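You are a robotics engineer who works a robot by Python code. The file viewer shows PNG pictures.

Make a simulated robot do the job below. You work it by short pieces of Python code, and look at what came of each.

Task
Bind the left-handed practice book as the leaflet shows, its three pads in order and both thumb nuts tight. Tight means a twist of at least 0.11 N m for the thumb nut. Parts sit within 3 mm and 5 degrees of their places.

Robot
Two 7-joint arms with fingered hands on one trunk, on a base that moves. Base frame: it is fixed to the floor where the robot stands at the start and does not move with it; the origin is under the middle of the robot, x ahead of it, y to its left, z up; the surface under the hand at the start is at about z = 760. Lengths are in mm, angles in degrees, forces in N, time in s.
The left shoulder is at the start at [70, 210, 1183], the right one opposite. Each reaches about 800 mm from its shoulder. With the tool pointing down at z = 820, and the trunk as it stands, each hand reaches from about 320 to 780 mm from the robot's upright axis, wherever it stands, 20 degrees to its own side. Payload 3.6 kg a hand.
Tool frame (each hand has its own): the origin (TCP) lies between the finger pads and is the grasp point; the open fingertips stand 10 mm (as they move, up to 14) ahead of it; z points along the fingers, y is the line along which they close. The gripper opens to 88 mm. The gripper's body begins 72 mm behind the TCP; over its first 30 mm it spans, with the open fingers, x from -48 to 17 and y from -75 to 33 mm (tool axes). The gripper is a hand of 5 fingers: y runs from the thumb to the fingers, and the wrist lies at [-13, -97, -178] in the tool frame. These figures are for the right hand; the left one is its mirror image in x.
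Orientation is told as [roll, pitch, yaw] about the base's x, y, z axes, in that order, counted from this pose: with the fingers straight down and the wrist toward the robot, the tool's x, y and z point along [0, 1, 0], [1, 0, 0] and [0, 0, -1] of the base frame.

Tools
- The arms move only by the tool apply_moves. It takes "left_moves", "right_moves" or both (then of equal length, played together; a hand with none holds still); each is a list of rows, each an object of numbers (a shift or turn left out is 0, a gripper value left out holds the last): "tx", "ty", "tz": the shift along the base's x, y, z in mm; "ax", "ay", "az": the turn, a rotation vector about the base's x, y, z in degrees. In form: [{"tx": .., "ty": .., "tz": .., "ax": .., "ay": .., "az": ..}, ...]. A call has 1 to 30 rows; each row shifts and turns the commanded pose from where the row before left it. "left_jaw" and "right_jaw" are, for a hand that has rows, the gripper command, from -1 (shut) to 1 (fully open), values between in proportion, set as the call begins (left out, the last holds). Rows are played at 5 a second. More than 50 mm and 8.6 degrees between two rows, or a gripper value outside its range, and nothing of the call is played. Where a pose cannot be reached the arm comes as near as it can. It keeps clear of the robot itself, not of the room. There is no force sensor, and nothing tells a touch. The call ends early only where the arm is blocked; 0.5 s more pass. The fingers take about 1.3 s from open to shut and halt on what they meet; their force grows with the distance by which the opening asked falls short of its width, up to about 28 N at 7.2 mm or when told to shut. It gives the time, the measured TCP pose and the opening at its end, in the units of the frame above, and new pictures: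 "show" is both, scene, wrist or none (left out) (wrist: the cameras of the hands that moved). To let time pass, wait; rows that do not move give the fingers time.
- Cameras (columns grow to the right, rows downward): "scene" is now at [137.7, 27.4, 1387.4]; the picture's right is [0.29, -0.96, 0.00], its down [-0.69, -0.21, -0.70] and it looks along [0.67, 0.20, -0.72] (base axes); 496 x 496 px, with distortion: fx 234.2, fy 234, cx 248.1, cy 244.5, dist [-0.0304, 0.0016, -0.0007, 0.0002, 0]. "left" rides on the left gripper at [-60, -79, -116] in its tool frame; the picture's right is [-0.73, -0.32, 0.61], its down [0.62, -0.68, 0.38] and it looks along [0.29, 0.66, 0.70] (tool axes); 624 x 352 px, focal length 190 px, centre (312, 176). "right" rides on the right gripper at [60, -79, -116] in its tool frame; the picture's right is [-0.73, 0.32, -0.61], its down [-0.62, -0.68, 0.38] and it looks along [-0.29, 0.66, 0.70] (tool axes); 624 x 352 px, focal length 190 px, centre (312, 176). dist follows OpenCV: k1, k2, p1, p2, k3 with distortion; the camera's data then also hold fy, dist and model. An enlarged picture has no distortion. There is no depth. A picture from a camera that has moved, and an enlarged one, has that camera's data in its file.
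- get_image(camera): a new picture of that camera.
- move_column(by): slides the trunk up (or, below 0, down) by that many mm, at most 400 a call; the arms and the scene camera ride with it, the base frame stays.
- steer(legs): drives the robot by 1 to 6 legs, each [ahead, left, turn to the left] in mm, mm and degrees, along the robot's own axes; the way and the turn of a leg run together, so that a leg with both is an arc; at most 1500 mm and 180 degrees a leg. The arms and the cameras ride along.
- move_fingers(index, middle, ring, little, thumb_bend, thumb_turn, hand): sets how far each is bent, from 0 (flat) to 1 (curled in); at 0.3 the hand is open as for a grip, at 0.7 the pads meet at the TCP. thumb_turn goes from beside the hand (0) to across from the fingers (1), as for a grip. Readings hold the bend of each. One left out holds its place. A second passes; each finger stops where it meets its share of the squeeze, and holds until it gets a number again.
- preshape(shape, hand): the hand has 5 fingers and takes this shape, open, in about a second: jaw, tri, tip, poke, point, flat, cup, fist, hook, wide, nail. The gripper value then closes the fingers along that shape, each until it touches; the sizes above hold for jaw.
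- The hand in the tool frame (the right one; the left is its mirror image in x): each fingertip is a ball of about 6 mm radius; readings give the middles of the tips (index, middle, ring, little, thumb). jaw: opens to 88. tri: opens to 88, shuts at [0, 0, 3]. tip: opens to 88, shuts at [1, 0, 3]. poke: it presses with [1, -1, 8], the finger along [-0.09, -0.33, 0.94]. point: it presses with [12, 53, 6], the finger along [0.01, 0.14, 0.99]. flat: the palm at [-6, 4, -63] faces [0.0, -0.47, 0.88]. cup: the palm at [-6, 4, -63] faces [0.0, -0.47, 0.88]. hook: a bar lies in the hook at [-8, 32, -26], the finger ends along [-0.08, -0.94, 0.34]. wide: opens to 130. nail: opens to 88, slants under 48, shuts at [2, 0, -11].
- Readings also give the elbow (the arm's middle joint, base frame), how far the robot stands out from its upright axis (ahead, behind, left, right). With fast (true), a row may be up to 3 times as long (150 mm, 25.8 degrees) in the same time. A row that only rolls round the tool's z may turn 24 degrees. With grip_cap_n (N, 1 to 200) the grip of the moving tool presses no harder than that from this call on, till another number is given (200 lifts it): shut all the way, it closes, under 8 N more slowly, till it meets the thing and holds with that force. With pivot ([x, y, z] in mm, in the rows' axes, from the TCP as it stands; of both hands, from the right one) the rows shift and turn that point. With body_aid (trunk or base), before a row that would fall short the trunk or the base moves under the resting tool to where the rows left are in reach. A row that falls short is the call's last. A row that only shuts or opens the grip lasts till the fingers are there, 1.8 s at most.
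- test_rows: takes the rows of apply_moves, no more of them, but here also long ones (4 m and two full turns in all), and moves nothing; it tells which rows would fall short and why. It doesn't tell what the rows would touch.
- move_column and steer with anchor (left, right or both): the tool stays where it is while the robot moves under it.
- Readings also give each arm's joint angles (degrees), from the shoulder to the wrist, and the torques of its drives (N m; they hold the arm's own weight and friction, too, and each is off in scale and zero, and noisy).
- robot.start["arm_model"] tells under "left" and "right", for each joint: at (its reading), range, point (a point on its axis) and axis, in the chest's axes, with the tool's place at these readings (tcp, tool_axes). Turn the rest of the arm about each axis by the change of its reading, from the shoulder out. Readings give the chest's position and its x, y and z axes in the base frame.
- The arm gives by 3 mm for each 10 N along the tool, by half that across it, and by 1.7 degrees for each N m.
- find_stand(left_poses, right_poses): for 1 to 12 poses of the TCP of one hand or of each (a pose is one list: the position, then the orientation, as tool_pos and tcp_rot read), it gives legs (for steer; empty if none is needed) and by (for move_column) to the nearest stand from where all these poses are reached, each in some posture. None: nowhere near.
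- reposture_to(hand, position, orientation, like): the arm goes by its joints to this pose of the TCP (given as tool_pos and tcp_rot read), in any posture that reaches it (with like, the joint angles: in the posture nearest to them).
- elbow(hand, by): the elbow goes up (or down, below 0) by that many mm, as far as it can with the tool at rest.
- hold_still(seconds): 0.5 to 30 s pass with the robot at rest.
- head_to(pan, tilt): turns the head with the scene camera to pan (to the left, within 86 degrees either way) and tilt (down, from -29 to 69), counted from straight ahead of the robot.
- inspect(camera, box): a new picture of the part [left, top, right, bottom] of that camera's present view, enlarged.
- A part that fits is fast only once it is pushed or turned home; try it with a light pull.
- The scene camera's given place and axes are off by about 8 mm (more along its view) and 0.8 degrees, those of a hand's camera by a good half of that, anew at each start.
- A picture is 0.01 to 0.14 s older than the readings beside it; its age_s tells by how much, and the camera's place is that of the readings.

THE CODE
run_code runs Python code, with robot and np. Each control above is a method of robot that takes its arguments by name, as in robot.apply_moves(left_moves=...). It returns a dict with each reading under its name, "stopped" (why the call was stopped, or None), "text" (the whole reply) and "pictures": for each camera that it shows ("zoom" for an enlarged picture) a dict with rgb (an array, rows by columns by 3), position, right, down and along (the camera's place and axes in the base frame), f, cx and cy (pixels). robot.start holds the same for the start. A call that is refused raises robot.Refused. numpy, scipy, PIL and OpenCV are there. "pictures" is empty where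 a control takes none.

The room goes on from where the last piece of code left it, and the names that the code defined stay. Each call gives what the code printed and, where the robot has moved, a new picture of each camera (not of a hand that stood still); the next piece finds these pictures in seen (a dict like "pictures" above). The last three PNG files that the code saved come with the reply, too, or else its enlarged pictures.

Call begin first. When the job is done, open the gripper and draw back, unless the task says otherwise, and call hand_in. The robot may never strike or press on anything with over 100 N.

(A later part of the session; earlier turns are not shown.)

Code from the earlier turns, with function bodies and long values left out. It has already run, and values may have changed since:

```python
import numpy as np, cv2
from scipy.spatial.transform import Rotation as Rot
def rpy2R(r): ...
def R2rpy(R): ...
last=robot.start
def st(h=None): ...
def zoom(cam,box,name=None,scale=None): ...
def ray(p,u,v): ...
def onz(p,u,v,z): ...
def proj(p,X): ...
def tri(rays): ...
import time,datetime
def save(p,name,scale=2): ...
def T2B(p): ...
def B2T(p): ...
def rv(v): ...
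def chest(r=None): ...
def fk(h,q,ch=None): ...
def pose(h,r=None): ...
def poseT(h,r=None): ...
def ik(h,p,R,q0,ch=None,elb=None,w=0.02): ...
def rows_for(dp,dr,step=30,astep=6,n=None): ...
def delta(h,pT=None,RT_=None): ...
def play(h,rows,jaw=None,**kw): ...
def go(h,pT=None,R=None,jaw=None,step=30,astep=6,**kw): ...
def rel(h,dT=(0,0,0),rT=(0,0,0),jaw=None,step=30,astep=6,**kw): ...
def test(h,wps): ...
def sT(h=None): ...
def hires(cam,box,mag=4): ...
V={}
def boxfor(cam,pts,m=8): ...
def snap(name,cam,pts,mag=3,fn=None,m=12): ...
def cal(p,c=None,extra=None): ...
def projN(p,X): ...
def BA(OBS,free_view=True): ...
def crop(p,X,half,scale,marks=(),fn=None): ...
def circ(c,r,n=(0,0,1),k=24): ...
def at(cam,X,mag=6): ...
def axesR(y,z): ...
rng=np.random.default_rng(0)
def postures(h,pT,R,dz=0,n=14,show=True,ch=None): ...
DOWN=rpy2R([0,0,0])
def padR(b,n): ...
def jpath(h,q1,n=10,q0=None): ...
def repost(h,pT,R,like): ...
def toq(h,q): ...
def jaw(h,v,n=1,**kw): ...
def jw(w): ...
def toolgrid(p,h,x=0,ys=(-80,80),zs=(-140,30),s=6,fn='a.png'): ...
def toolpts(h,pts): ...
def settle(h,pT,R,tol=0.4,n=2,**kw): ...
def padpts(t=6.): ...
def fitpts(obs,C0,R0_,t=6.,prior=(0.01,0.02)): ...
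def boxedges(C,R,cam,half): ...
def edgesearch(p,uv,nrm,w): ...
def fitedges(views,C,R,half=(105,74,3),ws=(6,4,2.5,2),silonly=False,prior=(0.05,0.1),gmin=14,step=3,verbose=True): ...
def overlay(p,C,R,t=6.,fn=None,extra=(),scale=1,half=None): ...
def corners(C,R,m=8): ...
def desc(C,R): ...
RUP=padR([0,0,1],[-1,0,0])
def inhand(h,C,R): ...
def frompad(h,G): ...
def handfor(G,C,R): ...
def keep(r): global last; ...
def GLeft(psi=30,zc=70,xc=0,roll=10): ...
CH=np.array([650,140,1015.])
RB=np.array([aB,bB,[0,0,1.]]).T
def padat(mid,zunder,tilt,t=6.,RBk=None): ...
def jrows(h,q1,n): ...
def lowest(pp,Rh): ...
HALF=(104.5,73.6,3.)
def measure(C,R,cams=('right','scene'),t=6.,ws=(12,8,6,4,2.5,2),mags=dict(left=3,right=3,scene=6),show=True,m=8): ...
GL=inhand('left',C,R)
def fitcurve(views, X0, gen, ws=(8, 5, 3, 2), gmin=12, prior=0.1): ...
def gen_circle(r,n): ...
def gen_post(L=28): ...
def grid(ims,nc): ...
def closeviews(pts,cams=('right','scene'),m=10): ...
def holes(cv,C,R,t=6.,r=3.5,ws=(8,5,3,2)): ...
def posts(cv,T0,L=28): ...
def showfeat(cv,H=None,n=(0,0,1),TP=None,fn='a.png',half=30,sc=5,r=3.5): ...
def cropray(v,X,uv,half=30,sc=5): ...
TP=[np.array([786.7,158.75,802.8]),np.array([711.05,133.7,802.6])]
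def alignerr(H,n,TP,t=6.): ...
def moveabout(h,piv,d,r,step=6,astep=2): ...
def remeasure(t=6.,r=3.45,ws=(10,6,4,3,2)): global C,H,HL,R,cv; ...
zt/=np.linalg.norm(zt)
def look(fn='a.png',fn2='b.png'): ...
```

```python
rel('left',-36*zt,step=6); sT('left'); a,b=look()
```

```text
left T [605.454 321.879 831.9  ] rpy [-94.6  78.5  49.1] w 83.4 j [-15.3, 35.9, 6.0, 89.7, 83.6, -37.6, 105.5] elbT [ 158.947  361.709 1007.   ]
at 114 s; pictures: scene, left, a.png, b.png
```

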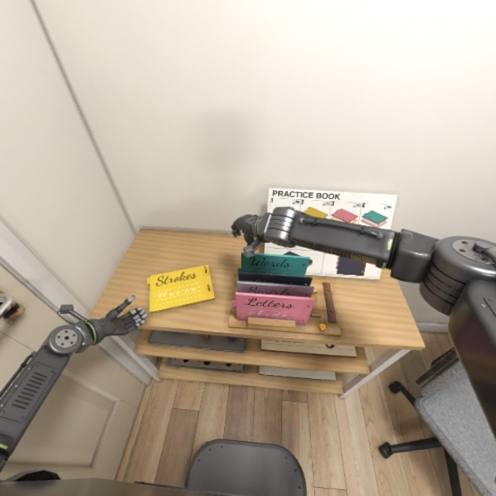

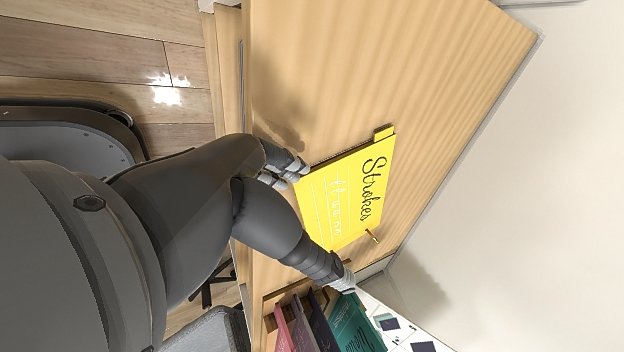

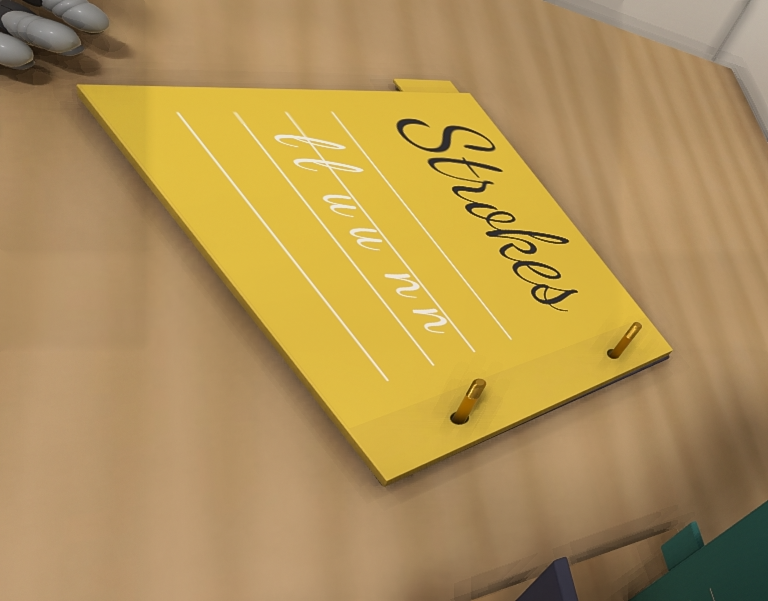

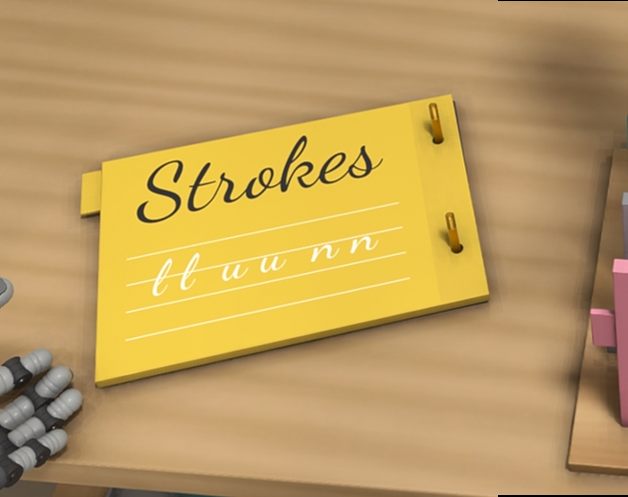

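```python
Cb,Rb=padat((TP[0]+TP[1])/2,763.5,0)
C,R=fitedges([a,b],Cb,Rb,half=HALF,ws=(8,6,4,2.5,2)); desc(C,R); print('offset in book axes',RB.T@(C-Cb),np.degrees(Rot.from_matrix(R@Rb.T).as_rotvec()))
overlay(a,C,R,fn='a.png')
# left hand up and back to its waiting pose, by the joint path
rel('left',[0,0,60],step=20)
q0=np.array(last['left_joint angles']); qw=np.array([-9.2,32.7,-14.2,74.2,19.6,61.0,115.8]); qm=np.array([-10,32,-5,88,45,5,112.])
jpath('left',qm,4); jpath('left',qw,4,q0=qm)
```

```text
edge fit n 518 med 0.22 inl 0.83
C [718.388 232.239 768.074] a [ 0.334 -0.943  0.001] b [ 0.942  0.334 -0.029] n [0.027 0.011 1.   ]
offset in book axes [ 1.757 -1.611  1.574] [-0.605  1.565  0.999]
   tcp [603. 321. 893.] wr [439. 402. 983.] el [ 151.  387. 1030.]
   tcp [623. 333. 883.] wr [444. 390. 958.] el [ 158.  376. 1019.]
   tcp [639. 336. 878.] wr [448. 375. 935.] el [ 165.  364. 1008.]
   tcp [652. 330. 880.] wr [454. 357. 913.] el [174. 351. 997.]
   tcp [661. 312. 886.] wr [459. 337. 892.] el [183. 338. 988.]
   tcp [661. 312. 886.] wr [459. 337. 892.] el [183. 338. 988.]
   tcp [652. 312. 901.] wr [453. 336. 873.] el [184. 338. 988.]
   tcp [636. 303. 916.] wr [445. 337. 855.] el [184. 338. 988.]
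   tcp [610. 285. 928.] wr [436. 337. 837.] el [185. 338. 988.]
   tcp [576. 263. 935.] wr [426. 338. 821.] el [186. 337. 988.]
at 115 s; pictures: scene, left, a.png
```

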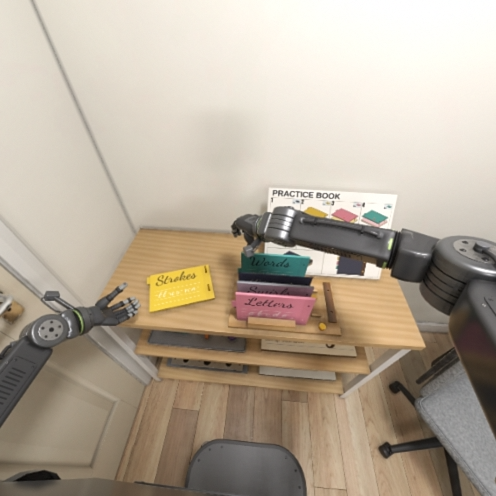

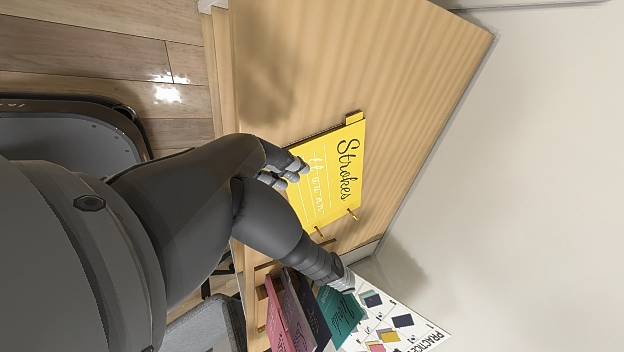

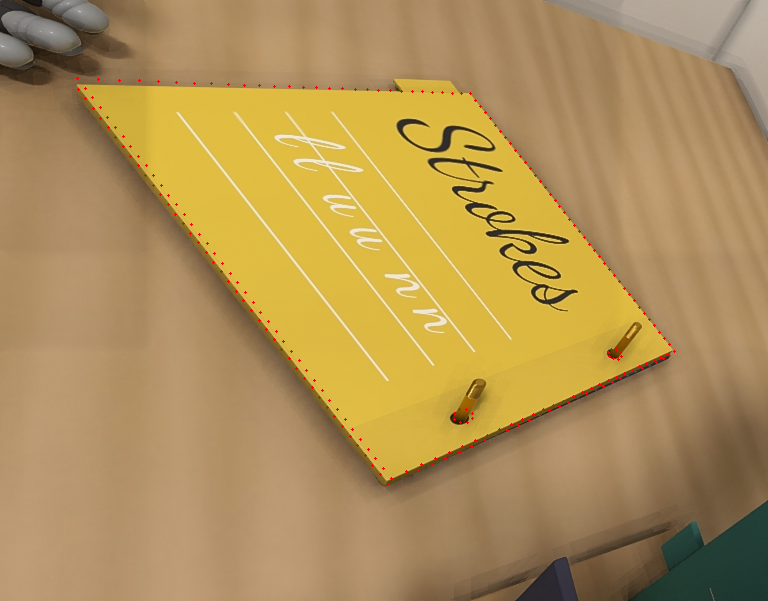

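```python
play('left',jrows('left',qm,10)); sT('left')
play('left',jrows('left',qw,10)); sT('left')
go('right',[640,-77,985],DOWN,jaw=jw(14),step=25)
go('right',[612.2,-77,936],DOWN,step=15); settle('right',[612.2,-77,936],DOWN); sT('right')
def rackpad(u): return np.array([u,-78.3,844.3]),RUP
C,R,vs=measure(*rackpad(613.2),ws=(6,4,2.5,2)); print(inhand('right',C,R)[0])
```

```text
left T [663.564 312.34  882.8  ] rpy [-104.6   33.8   49.4] w 83.4 j [-9.4, 34.5, -8.2, 87.6, 62.1, 7.4, 97.5] elbT [186.868 349.236 994.1  ]
left T [576.436 265.396 935.   ] rpy [-120.6   -8.5   34.7] w 83.4 j [-6.3, 40.0, -26.4, 74.7, 33.6, 64.4, 107.7] elbT [ 201.916  365.085 1006.1  ]
right T [612.441 -76.568 935.5  ] rpy [ 0.1 -0.1  0.1] w 12.1 j [87.3, 26.9, -113.3, 113.6, 38.0, -72.8, 102.8] elbT [ 477.17  -358.838 1225.1  ]
edge fit n 409 med 0.46 inl 0.67
C [612.285 -78.329 844.808] a [-0.007 -1.     0.002] b [0.001 0.002 1.   ] n [-1.     0.007  0.001]
[-1.919 -0.318 90.689]
at 125 s; pictures: scene, right, left, a.png, b.png
```

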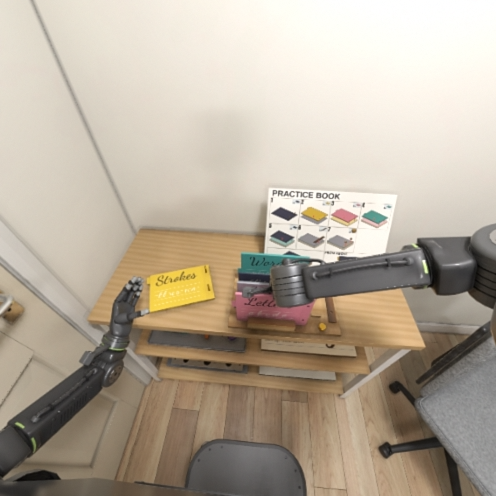

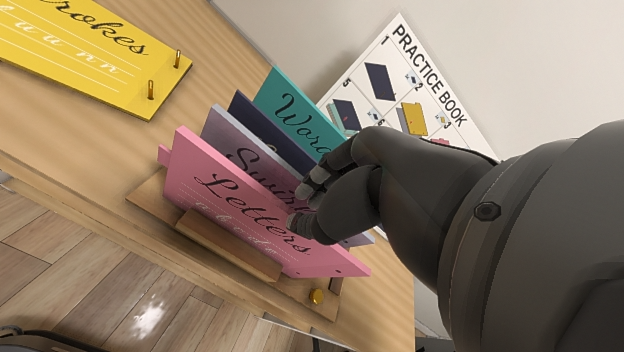

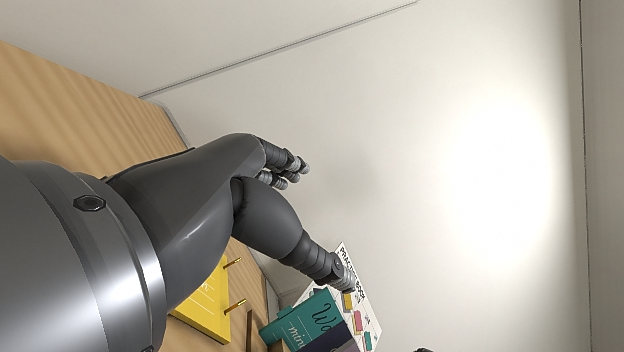

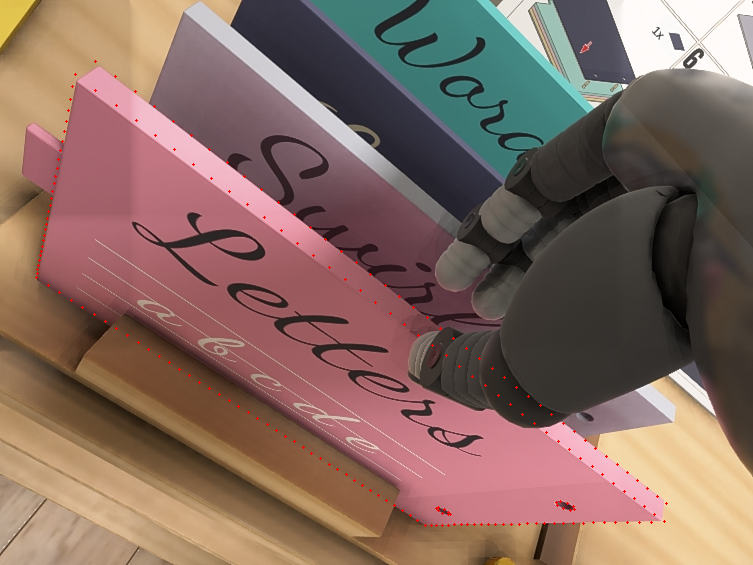

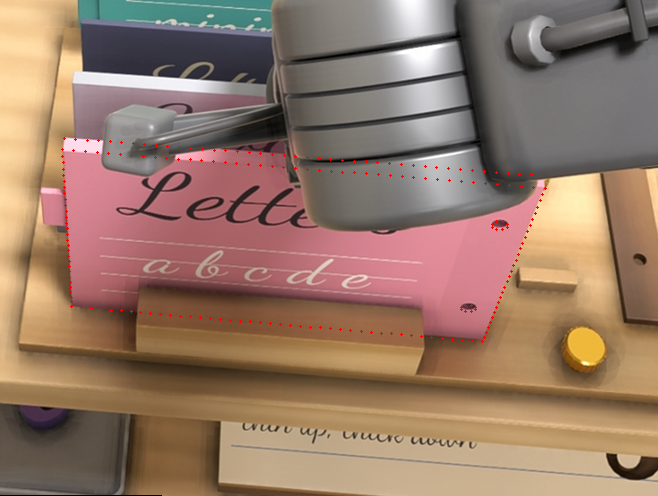

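```python
def pick(Cr,dz=909.5,yaw=10):
    o,_=poseT('right')
    rel('right',[0,0,dz-o[2]],step=8); jaw('right',-1); jaw('right',-1,1); sT('right'); print(last['right_fingertips'])
    rel('right',[0,0,15],step=5); rel('right',[0,0,30],[0,0,yaw],step=6); sT('right')
GR0=(np.array([-1.5,-1.2,65.5]),np.array([[-0.985,0,0.174],[-0.174,0.03,-0.985],[0,-1,-0.03]])); U_,_,V_=np.linalg.svd(GR0[1]); GR0=(GR0[0],U_@V_)
pick(C)
C,R,vs=measure(*frompad('right',GR0),ws=(16,12,8,6,4,2.5,2)); GR=inhand('right',C,R); print(GR)
```

```text
right T [614.067 -77.073 908.3  ] rpy [-0.1 -0.1  0.4] w 1.4 j [84.4, 25.8, -115.4, 110.8, 34.4, -70.7, 104.1] elbT [ 482.179 -353.999 1209.2  ]
[[4.0, 6.0, 2.9], [-7.6, 7.2, 3.7], [-22.4, 6.4, 0.7], [-35.7, 6.0, -10.9], [0.2, -7.9, 1.3]]
right T [613.889 -73.629 955.3  ] rpy [-0.1  0.  10.1] w 1.5 j [92.1, 29.2, -115.1, 115.7, 40.2, -65.0, 94.4] elbT [ 481.593 -372.603 1249.1  ]
edge fit n 374 med 0.41 inl 0.64
C [610.794 -74.109 894.534] a [-0.001 -0.999 -0.035] b [ 0.032 -0.035  0.999] n [-1.    -0.     0.032]
(array([ 0.176, -3.131, 60.766]), array([[-0.984, -0.041,  0.175],
       [-0.176,  0.025, -0.984],
       [ 0.036, -0.999, -0.032]]))
at 131 s; pictures: scene, right, a.png, b.png
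```

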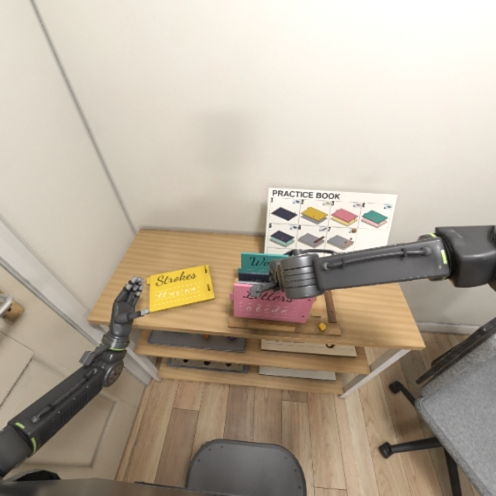

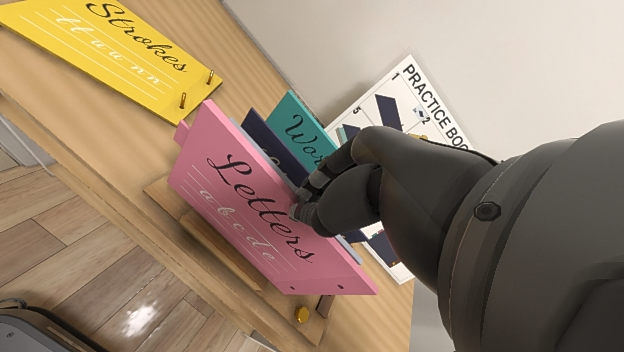

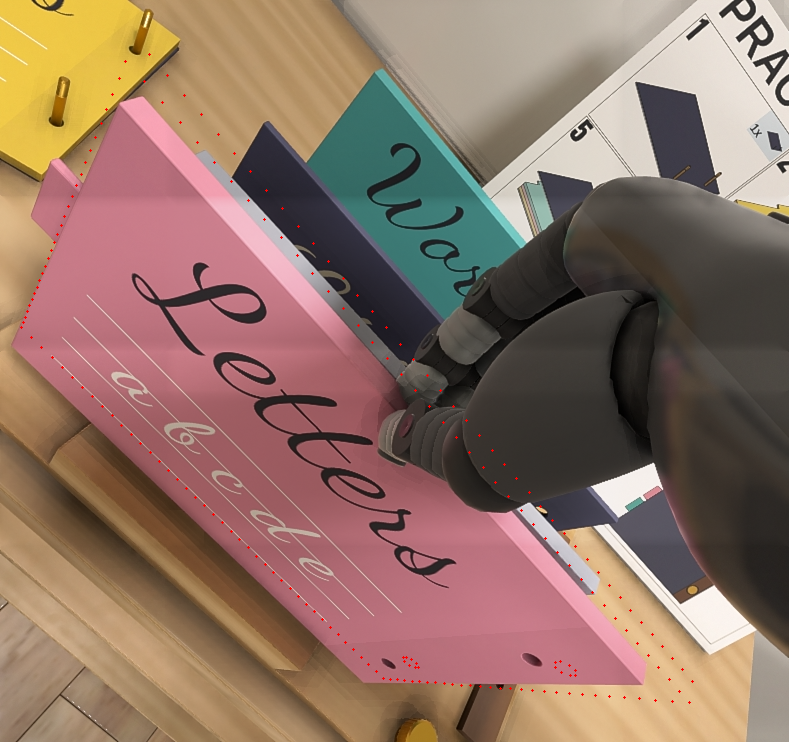

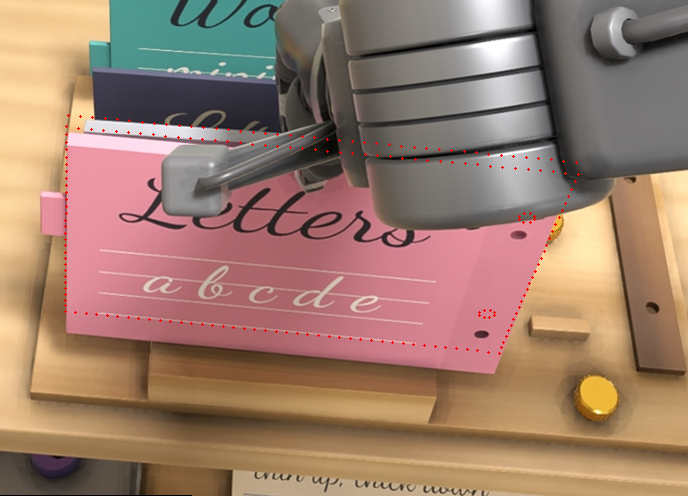

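```python
C,R=fitpts([(vs[0],dict(Ftl=(121,100),Btl=(142,96),Fbl=(12,341),Fbr=(364,682),Ftr=(642,685),Fh1=(531,659),Fh2=(388,663))),(vs[1],dict(Ftl=(68,146),Btl=(69,131),Fbl=(66,333),Fbr=(495,373),Fh1=(519,235),Fh2=(481,334)))],C,R)
C,R=fitedges(vs,C,R,half=HALF,ws=(3,2.5,2)); desc(C,R); GR=inhand('right',C,R); print(GR); print(last['right_fingertips'],last['time'])
overlay(vs[0],C,R,fn='a.png')
a=snap('t','right',toolpts('right',[[0,-10,0],[0,20,0]]),6,'b.png')
```

```text
res [-0.1  3.8  0.1  1.7 -0.4  4.3 -1.1  0.3  1.1  0.5 -0.2  0.7  0.   0.3 -1.6 -4.6 -0.8 -0.8 -0.7 -2.3 -1.8 -0.9 -1.5 -2.6 -0.6 -2.1]
edge fit n 519 med 0.63 inl 0.57
C [610.804 -73.443 879.682] a [-0.002 -1.    -0.029] b [ 0.072 -0.029  0.997] n [-0.997 -0.     0.072]
(array([ 0.857, -3.005, 75.616]), array([[-0.984, -0.043,  0.174],
       [-0.177,  0.066, -0.982],
       [ 0.03 , -0.997, -0.072]]))
[[3.6, 8.2, 3.4], [-7.6, 7.2, 3.7], [-22.6, 2.0, -0.6], [-34.7, 4.5, -11.5], [1.6, -4.9, 1.7]] 130.5
at 131 s; pictures: a.png, b.png
```

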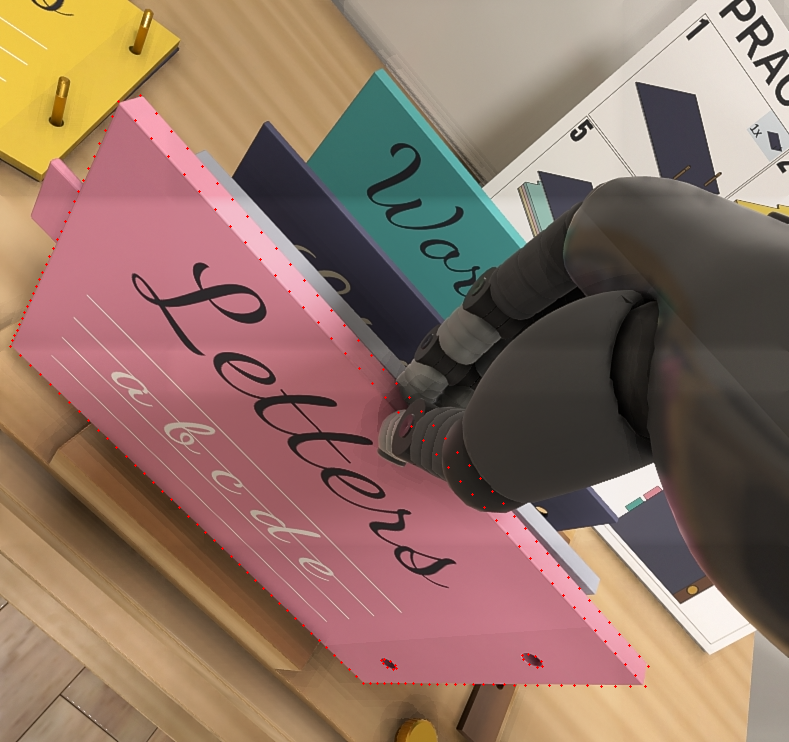

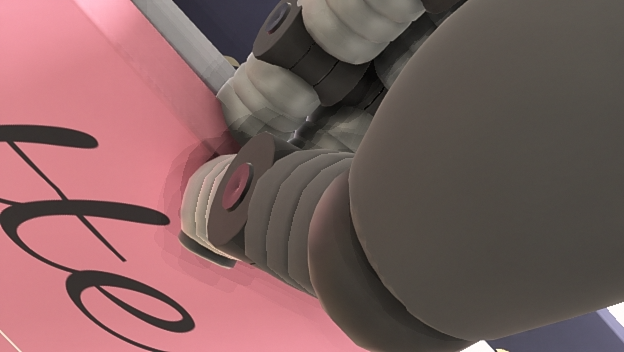

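```python
for n,s_,r_ in [('TBL',(684,486),(356,633)),('TFL',(680,512),(305,673)),('TBR',(987,506),(657,813)),('TFR',(990,539),(638,858))]:
    print(n,tri([ray(cal(V['s1']),*s_),ray(cal(V['r5']),*r_)]))
for a_ in (-70,0,70): print(C+R@[a_,-74,0])
```

```text
TBL (array([610.023,  -8.519, 796.634]), [0.10880349374391965, 0.10880349374394341])
TFL (array([658.249,  -1.847, 678.891]), [2.28194733496031, 2.2819473349603343])
TBR (array([ 610.167, -148.782,  797.516]), [0.7697439780435694, 0.7697439780435684])
TFR (array([ 589.785, -148.218,  800.425]), [2.805411673906636, 2.8054116739065806])
[605.599  -1.342 807.916]
[605.489 -71.313 805.904]
[ 605.378 -141.284  803.893]
at 131 s; pictures: none, as the robot has not moved
```

```python
rel('right',[-1,0,-12],step=2); sT('right'); print(last['right_fingertips'])
C,R,vs=measure(C+[-1,0,-9],R,ws=(8,6,4,2.5,2)); GR=inhand('right',C,R); print(GR[0],[C+R@[a_,-74,0] for a_ in (-70,70)])
```

```text
right T [613.163 -74.48  948.8  ] rpy [-0.4 -0.1 10.3] w 1.5 j [91.2, 29.0, -115.3, 115.2, 38.9, -64.9, 94.6] elbT [ 477.046 -367.666 1243.4  ]
[[4.6, 8.4, 2.9], [-7.6, 7.2, 3.7], [-22.0, 2.4, -2.7], [-34.7, 4.5, -11.5], [1.6, -4.9, 1.7]]
edge fit n 428 med 0.3 inl 0.7
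C [608.588 -73.499 871.837] a [-0.011 -1.    -0.003] b [ 0.042 -0.003  0.999] n [-0.999  0.011  0.042]
[ 2.32  -4.461 76.941] [array([606.312,  -3.246, 798.112]), array([ 604.716, -143.236,  797.69 ])]
at 132 s; pictures: scene, right, a.png, b.png
```

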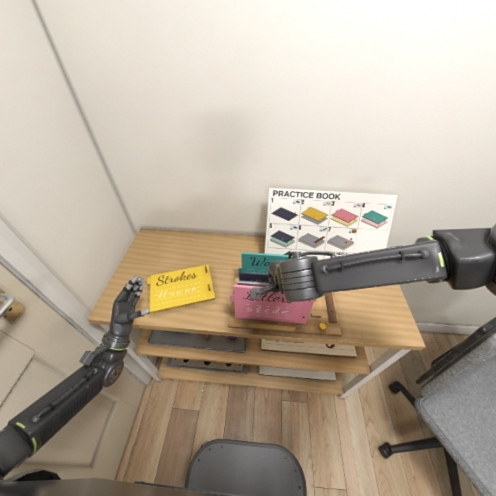

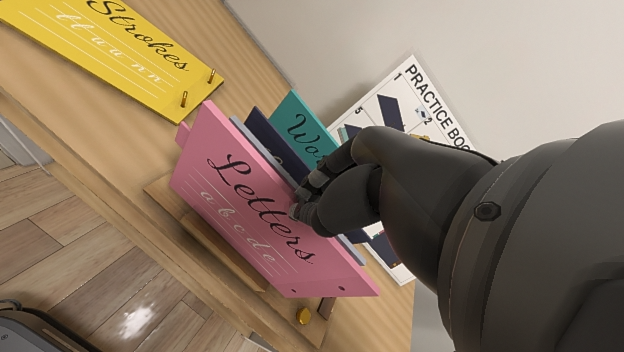

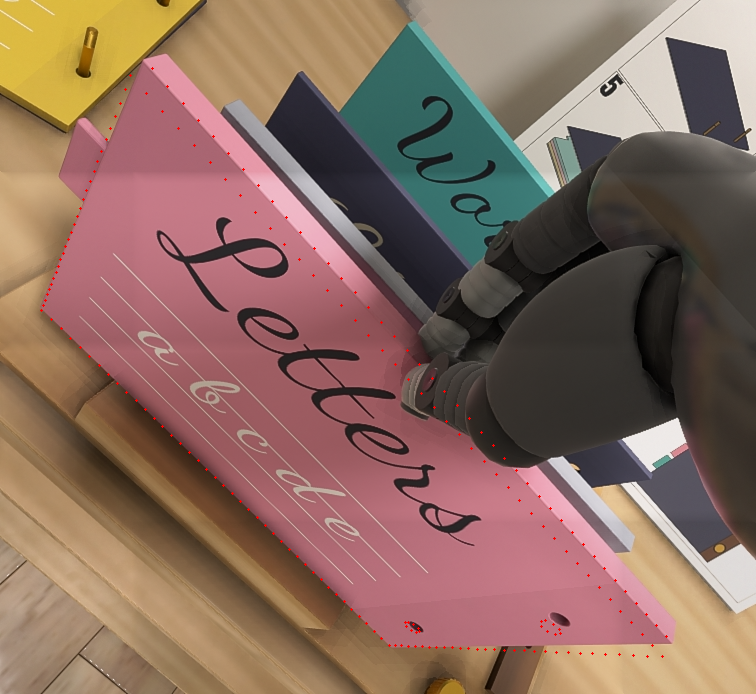

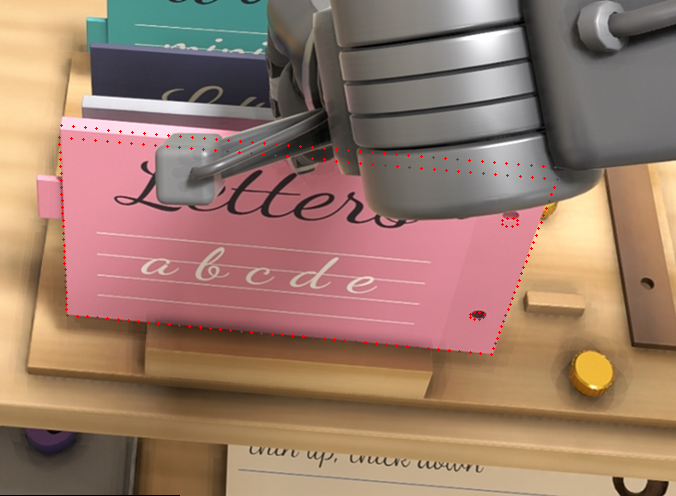

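```python
rel('right',[0,0,-4],jaw=jw(13),step=2); sT('right'); print(last['right_fingertips'])
o,_=poseT('right'); rel('right',[0,0,923-o[2]],step=4); sT('right')
a=snap('t','right',corners(C,R),3,'a.png')
```

```text
right T [612.733 -77.052 938.2  ] rpy [-0.1  0.  10.2] w 12.3 j [89.9, 29.0, -115.7, 114.7, 37.7, -64.5, 95.1] elbT [ 476.077 -368.251 1236.4  ]
[[3.8, 12.6, 4.2], [-8.2, 10.8, 4.0], [-21.3, 6.7, -2.1], [-35.1, 7.8, -11.3], [1.9, -9.4, 2.0]]
right T [612.226 -77.854 922.6  ] rpy [-0.1  0.  10.2] w 12.2 j [87.7, 28.8, -116.3, 113.5, 35.3, -63.9, 95.8] elbT [ 479.053 -365.382 1227.6  ]
at 134 s; pictures: scene, right, a.png
```

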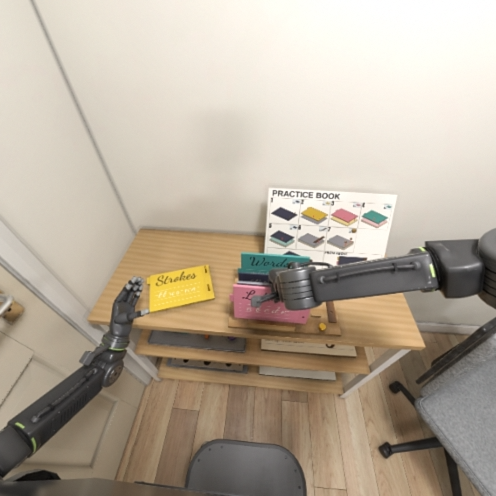

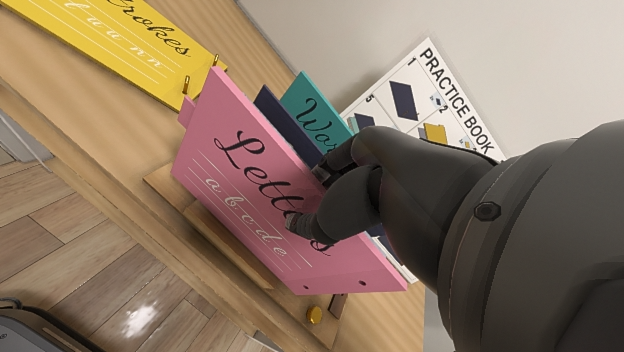

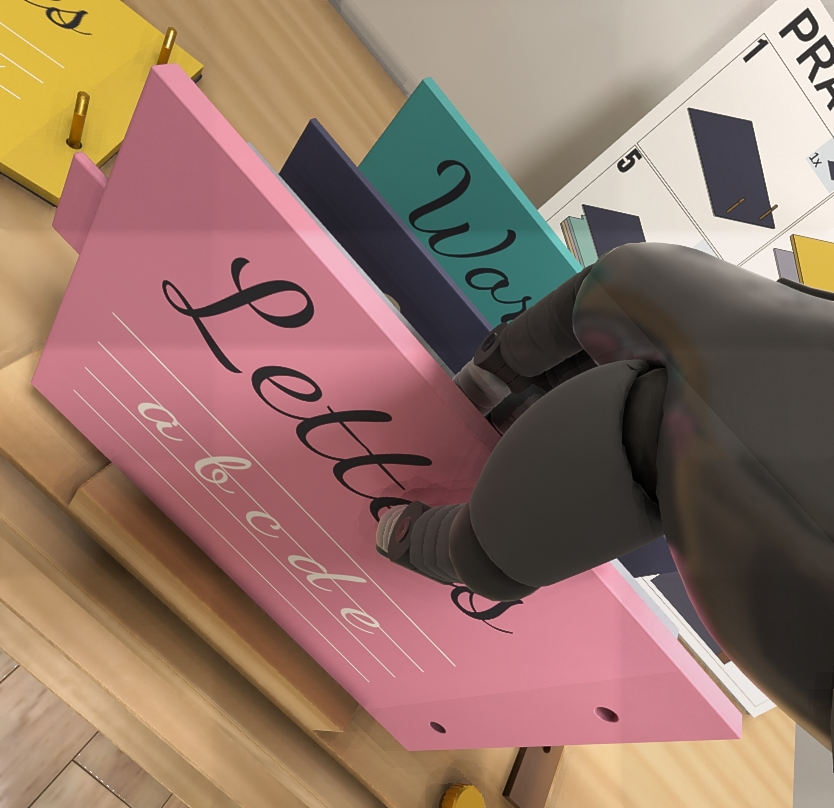

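```python
rel('right',[1,0,0],jaw=-1); jaw('right',-1,1); print(last['right_fingertips'])
rel('right',[0,0,20],step=5); sT('right')
G=(np.array([3.,-2,51.]),GR0[1])
C,R=frompad('right',G)
vs=[snap('t',c,corners(C,R),m) for c,m in (('right',3),('scene',6))]
def multifit(vs,C,R,t=6.,n=14,sp=3.5,sr=2.5,ws=(12,8,5,3,2),piv=None):
    best=None; half=(HALF[0],HALF[1],t/2)
    for i in range(n):
        k=0 if i==0 else 1; dr=rv(k*rng.normal(0,sr,3)); pv=C if piv is None else piv
        try: c,r_=fitedges(vs,pv+dr@(C-pv)+k*rng.normal(0,sp,3),dr@R,half=half,ws=ws,verbose=False,step=6)
        except Exception as ex: continue
        sc=score(vs,c,r_,half)
        if best is None or sc>best[0]: best=(sc,c,r_)
    c,r_=fitedges(vs,best[1],best[2],half=half,ws=(3,2)); print('score',round(best[0],3)); desc(c,r_)
    for v,fn in zip(vs,['a.png','b.png','c.png']): overlay(v,c,r_,t,fn=fn)
    return c,r_
def score(vs,C,R,half):
    tot=0;n=0
    for p in vs:
        q=cal(p); H_,W_=p['rgb'].shape[:2]; p['flt']=p['rgb'].astype(np.float32)
        for A,B,sil in boxedges(C,R,q['position'],half):
            L=np.linalg.norm(B-A)
            if L<12: continue
            Lp=A+np.linspace(.02,.98,int(L/5))[:,None]*(B-A); X=C+Lp@R.T; n+=len(X)
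            X=X[(X-q['position'])@q['along']>25]
            if len(X)==0: continue
            uv=projN(q,X); d=projN(q,X+R@(B-A)/L*0.5)-uv; d/=np.linalg.norm(d,axis=1)[:,None]; nr=np.stack([-d[:,1],d[:,0]],1)
            ok=(uv[:,0]>8)&(uv[:,0]<W_-8)&(uv[:,1]>8)&(uv[:,1]<H_-8)
            if ok.sum()<1: continue
            off,g=edgesearch(p,uv[ok],nr[ok],5); tot+=(np.exp(-0.5*(off/2.5)**2)*np.minimum(g/25,1)).sum()
        p.pop('flt')
    return tot/n
t0=time.time(); C,R=multifit(vs,C,R); GR=inhand('right',C,R); print(GR,time.time()-t0)
```

```text
[[5.3, 9.0, 4.8], [-7.5, 4.2, 3.0], [-22.9, 0.1, -0.1], [-35.4, 1.0, -11.0], [4.6, -5.6, 2.2]]
right T [614.428 -76.029 942.   ] rpy [-0.1  0.  10.2] w 0.0 j [89.8, 29.4, -114.7, 114.8, 38.2, -64.9, 94.3] elbT [ 475.57  -369.052 1236.2  ]
edge fit n 230 med 0.82 inl 0.56
score 0.374
C [621.465 -72.872 893.507] a [ 0.002 -1.     0.016] b [0.058 0.016 0.998] n [-0.998 -0.001  0.058]
(array([ 1.946,  7.484, 48.489]), array([[-0.985,  0.004,  0.175],
       [-0.175,  0.06 , -0.983],
       [-0.014, -0.998, -0.059]])) 12.914332866668701
at 137 s; pictures: scene, right, a.png, b.png
```

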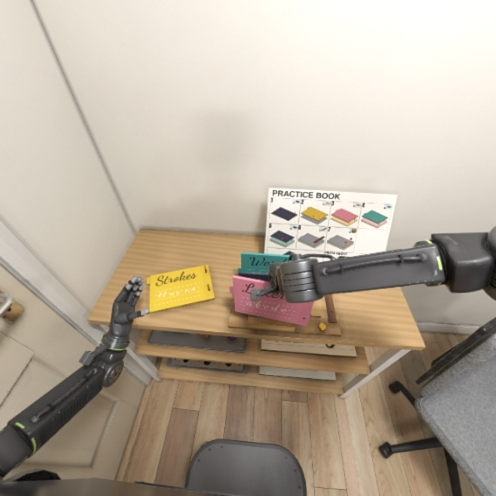

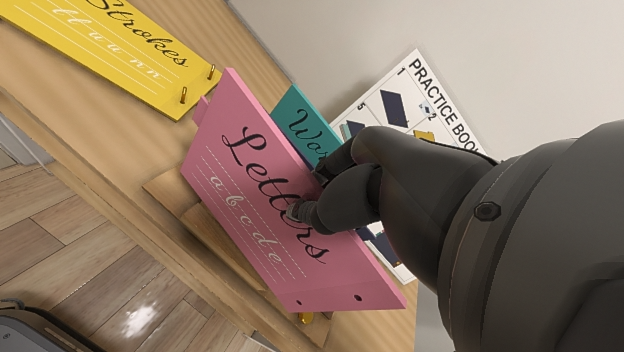

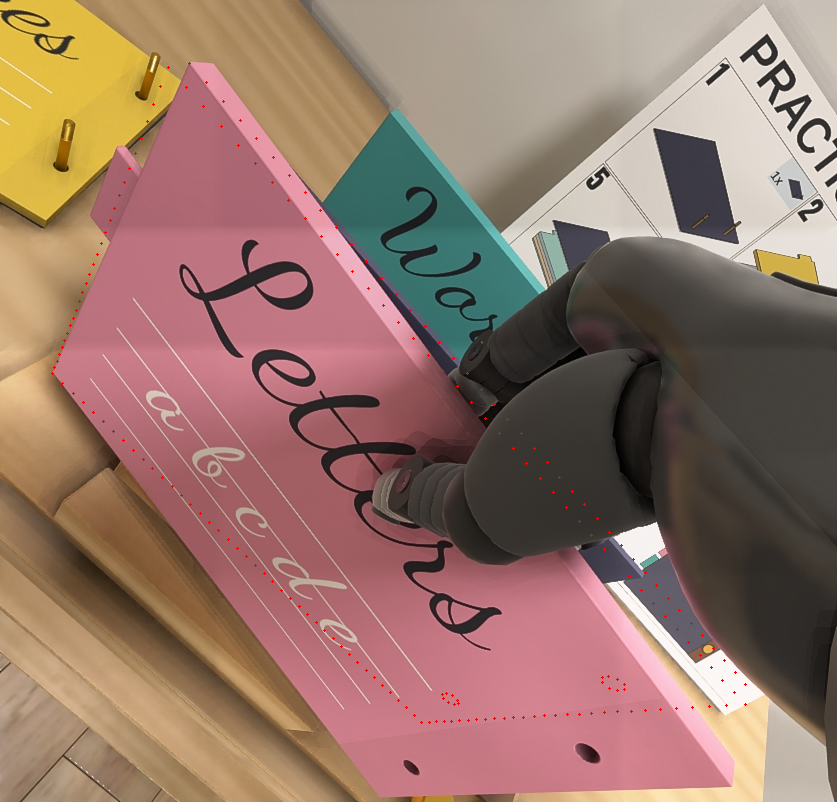

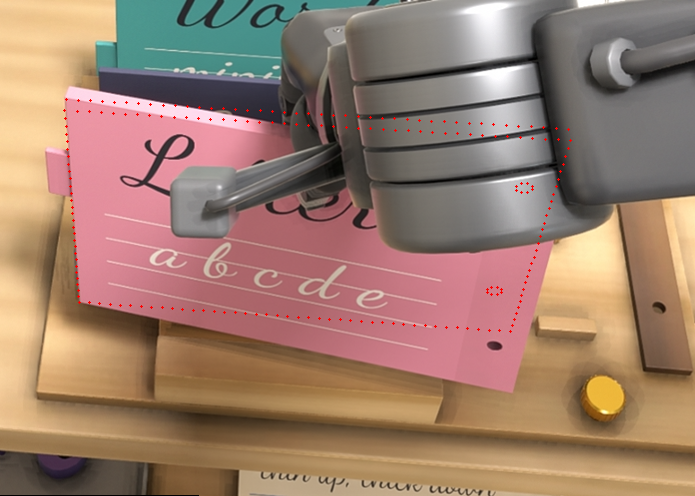

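```python
C,R=fitpts([(vs[0],dict(Ftl=(192,63),Btl=(212,63),Fbl=(53,371),Fbr=(381,797),Ftr=(732,787),Fh1=(588,753),Fh2=(411,767))),(vs[1],dict(Ftl=(65,100),Btl=(68,87),Fbl=(78,302),Fbr=(514,392),Fh2=(494,345)))],C,R)
C,R=fitedges(vs,C,R,half=HALF,ws=(2.5,2)); desc(C,R); GR=inhand('right',C,R); print(GR); print(last['right_fingertips'],last['right_bend']); print(np.array(corners(C,R,0)))
```

```text
res [-0.7  0.6  0.7  2.  -0.5  1.7 -0.7 -0.8  1.4  0.5 -0.2  0.4  1.1 -0.2 -1.9 -4.2 -0.9 -1.2 -0.3  0.  -3.6  0.  -1.4 -0.8]
edge fit n 530 med 0.46 inl 0.62
C [609.542 -70.125 893.83 ] a [-0.16  -0.986  0.045] b [0.116 0.026 0.993] n [-0.98   0.164  0.11 ]
(array([ 6.76 , -3.763, 48.158]), array([[-0.942,  0.003,  0.335],
       [-0.332,  0.119, -0.936],
       [-0.043, -0.993, -0.111]]))
[[6.0, 8.4, 4.4], [-6.5, 4.6, 3.0], [-22.9, 0.1, -0.1], [-35.4, 1.0, -11.0], [2.8, -5.5, 3.3]] [0.66, 0.7, 0.72, 0.72, 0.71, 1.0]
[[ 617.781   31.484  815.672]
 [ 634.938   35.343  962.623]
 [ 584.146 -175.593  825.037]
 [ 601.304 -171.735  971.988]]
at 137 s; pictures: none, as the robot has not moved
```

```python
rel('right',[-3,0,40],[0,0,12],step=10); rel('right',[0,0,90],step=15); sT('right'); print(last['right_fingertips'])
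C,R=frompad('right',GR)
vs=[snap('t',c,corners(C,R,15),m) for c,m in (('right',3),('scene',6))]
C,R=multifit(vs,C,R,piv=poseT('right')[0],sp=2,sr=3); GR=inhand('right',C,R); print(GR)
```

```text
right T [ 610.525  -76.815 1071.6  ] rpy [ 0.   0.  22.1] w 0.0 j [107.5, 35.5, -109.8, 121.0, 60.5, -59.9, 74.6] elbT [ 452.965 -399.617 1324.1  ]
[[6.0, 8.4, 4.4], [-7.8, 5.0, 3.1], [-21.9, 0.7, 1.2], [-35.4, 1.0, -11.0], [2.2, -6.5, 3.0]]
edge fit n 493 med 0.81 inl 0.56
score 0.66
C [ 606.847  -71.936 1023.425] a [ 0.071 -0.997  0.041] b [0.096 0.047 0.994] n [-0.993 -0.067  0.099]
(array([ 5.904, -1.573, 48.175]), array([[-0.95 ,  0.008,  0.312],
       [-0.309,  0.107, -0.945],
       [-0.041, -0.994, -0.099]]))
at 141 s; pictures: scene, right, a.png, b.png
```

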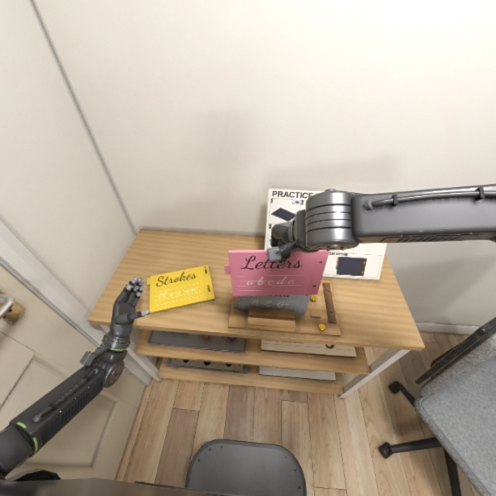

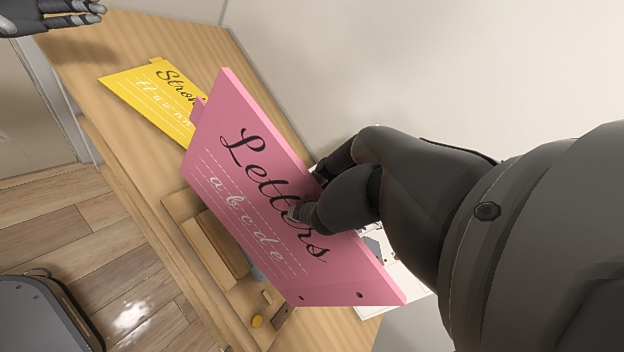

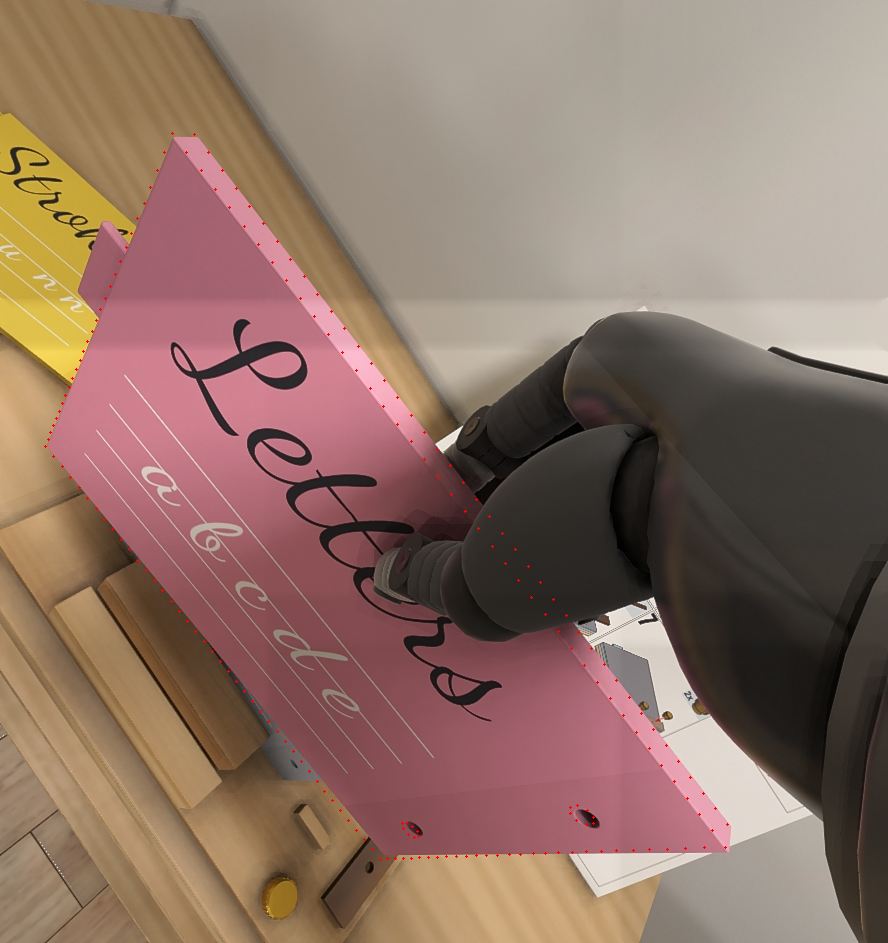

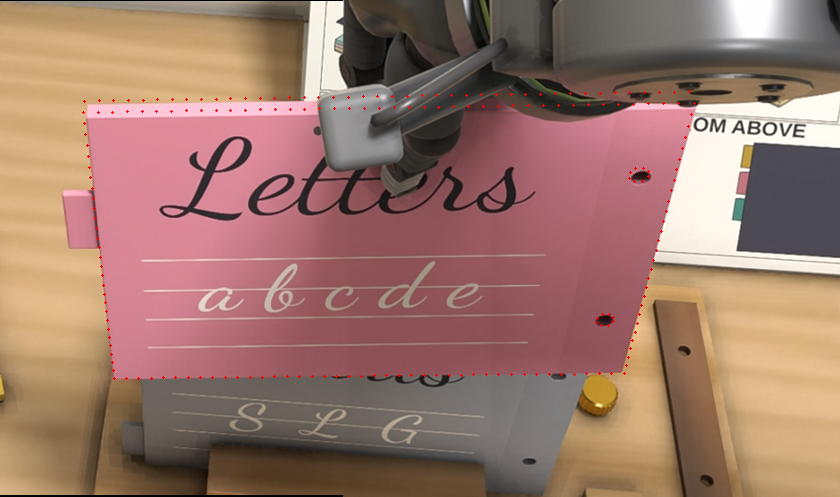

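```python
def tohandover(t=6.):
    global C,R,GR,vs
    a_=(DOWN@GR[1])[:,0]; yaw=30-np.degrees(np.arctan2(a_[0],-a_[1])); Rr=rpy2R([0,0,yaw]); pr=CH-Rr@GR[0]; print('hand',pr,yaw)
    go('right',pr,Rr,step=20,astep=4); sT('right')
    C,R=frompad('right',GR)
    vs=[snap('t',c,corners(C,R,12),m) for c,m in (('right',3),('scene',6),('left',3))]
    C,R=multifit(vs,C,R,t=t,piv=poseT('right')[0],sp=1.5,sr=2.5,n=10); GR=inhand('right',C,R); print(GR[0],inhand('left',C,R)[0])
tohandover()
```

```text
hand [ 655.441  137.221 1063.175] 48.026004808548834
right T [ 655.633  139.174 1063.   ] rpy [ 0.   0.3 48.1] w 0.0 j [98.8, 0.0, -102.9, 78.6, 78.8, -48.0, 38.7] elbT [ 502.172 -214.518 1292.8  ]
edge fit n 773 med 0.83 inl 0.56
score 0.705
C [ 651.416  139.801 1015.828] a [ 0.58  -0.814  0.025] b [0.018 0.044 0.999] n [-0.814 -0.579  0.041]
[ 3.558 -2.102 47.184] [  1.946   1.965 166.636]
at 143 s; pictures: scene, right, a.png, b.png, c.png
```

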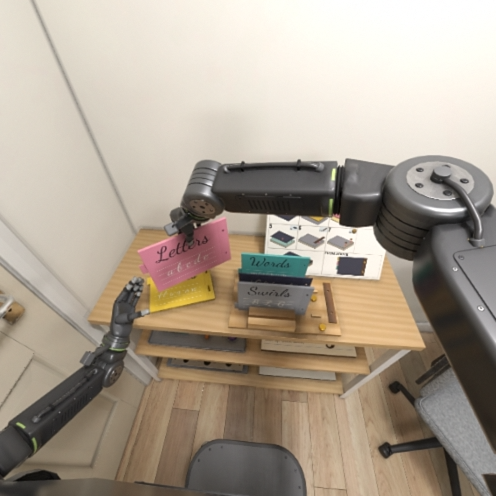

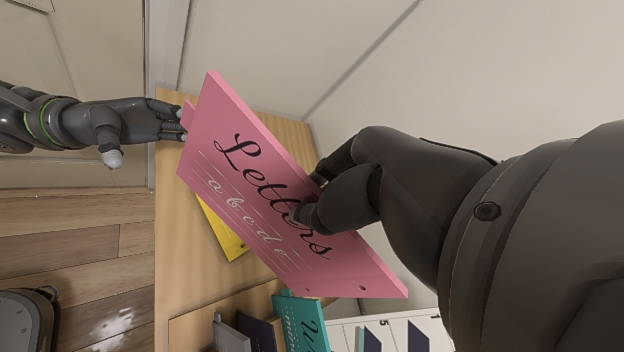

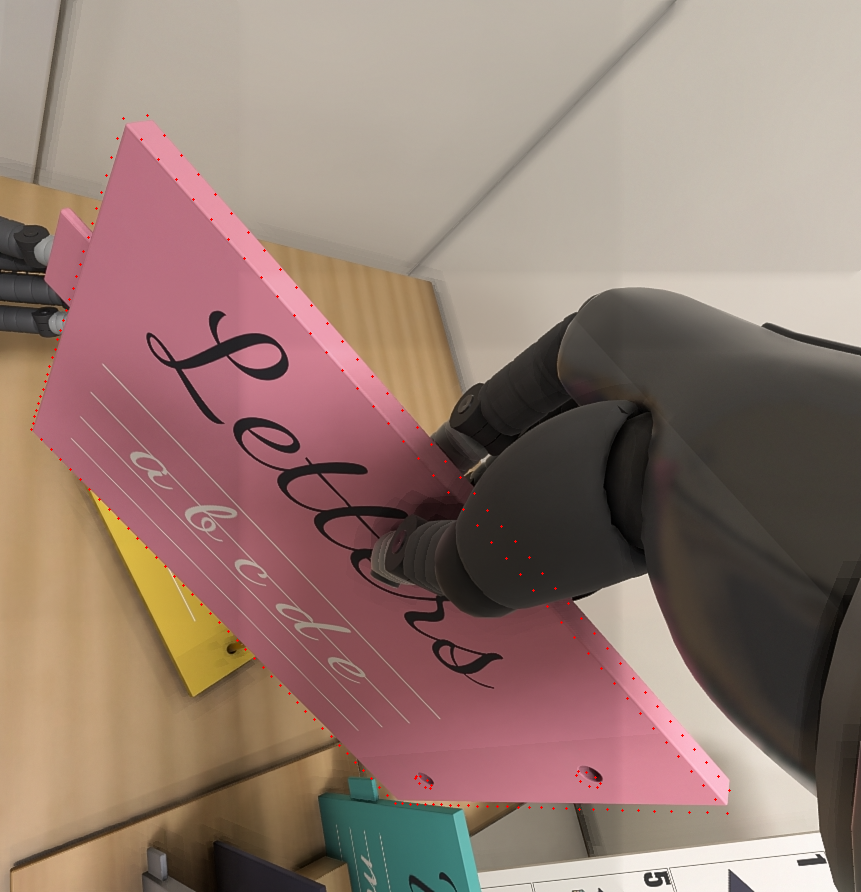

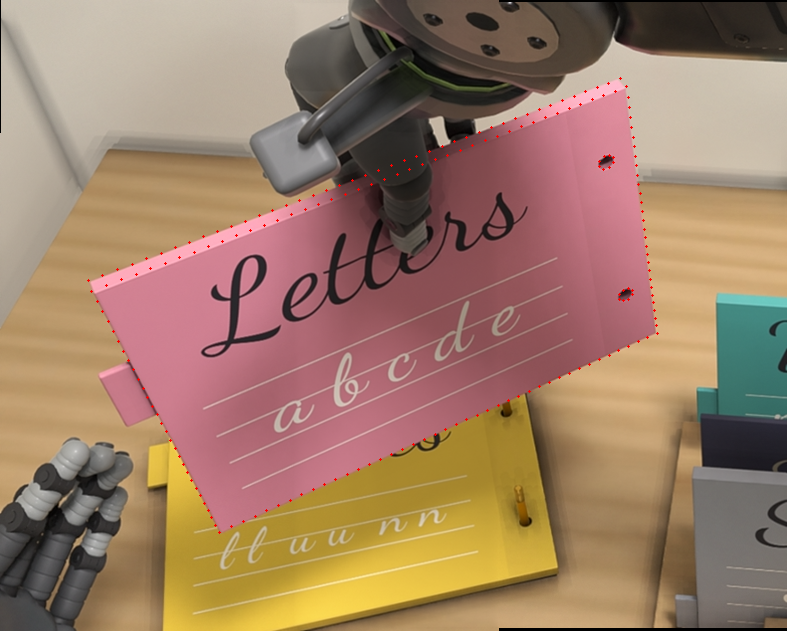

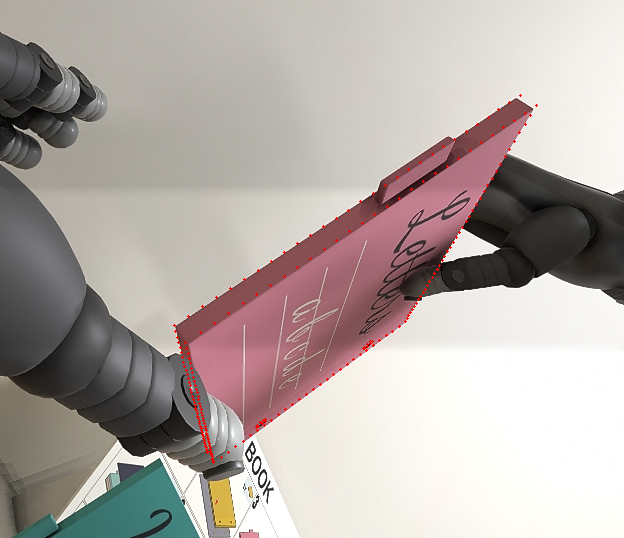

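```python
def leftgrasp(zc=72,psi=30,xc=0,w=50):
    global GL
    G=GLeft(psi=psi,zc=zc,xc=xc,roll=8); pl,Rl=handfor(G,C,R)
    go('left',pl-90*Rl[:,2],Rl,jaw=jw(w)); go('left',pl,Rl,step=12); settle('left',pl,Rl,tol=1.0); sT('left')
    GL=inhand('left',C,R); print(GL[0],'corner',GL[0]+GL[1]@[-105,-74,0])
leftgrasp()
vs=[snap('t',c,corners(C,R,12),m) for c,m in (('right',3),('scene',6),('left',3))]
for v,fn in zip(vs,['a.png','b.png','c.png']): overlay(v,C,R,fn=fn)
```

```text
left T [614.115 188.286 977.6  ] rpy [-121.5   -4.5   39.6] w 50.3 j [-6.7, 31.0, -22.8, 90.0, 38.6, 46.6, 93.4] elbT [194.742 322.357 981.9  ]
[-0.696  0.841 72.127] corner [ 10.834  -0.793 -55.801]
at 147 s; pictures: scene, left, a.png, b.png, c.png
```

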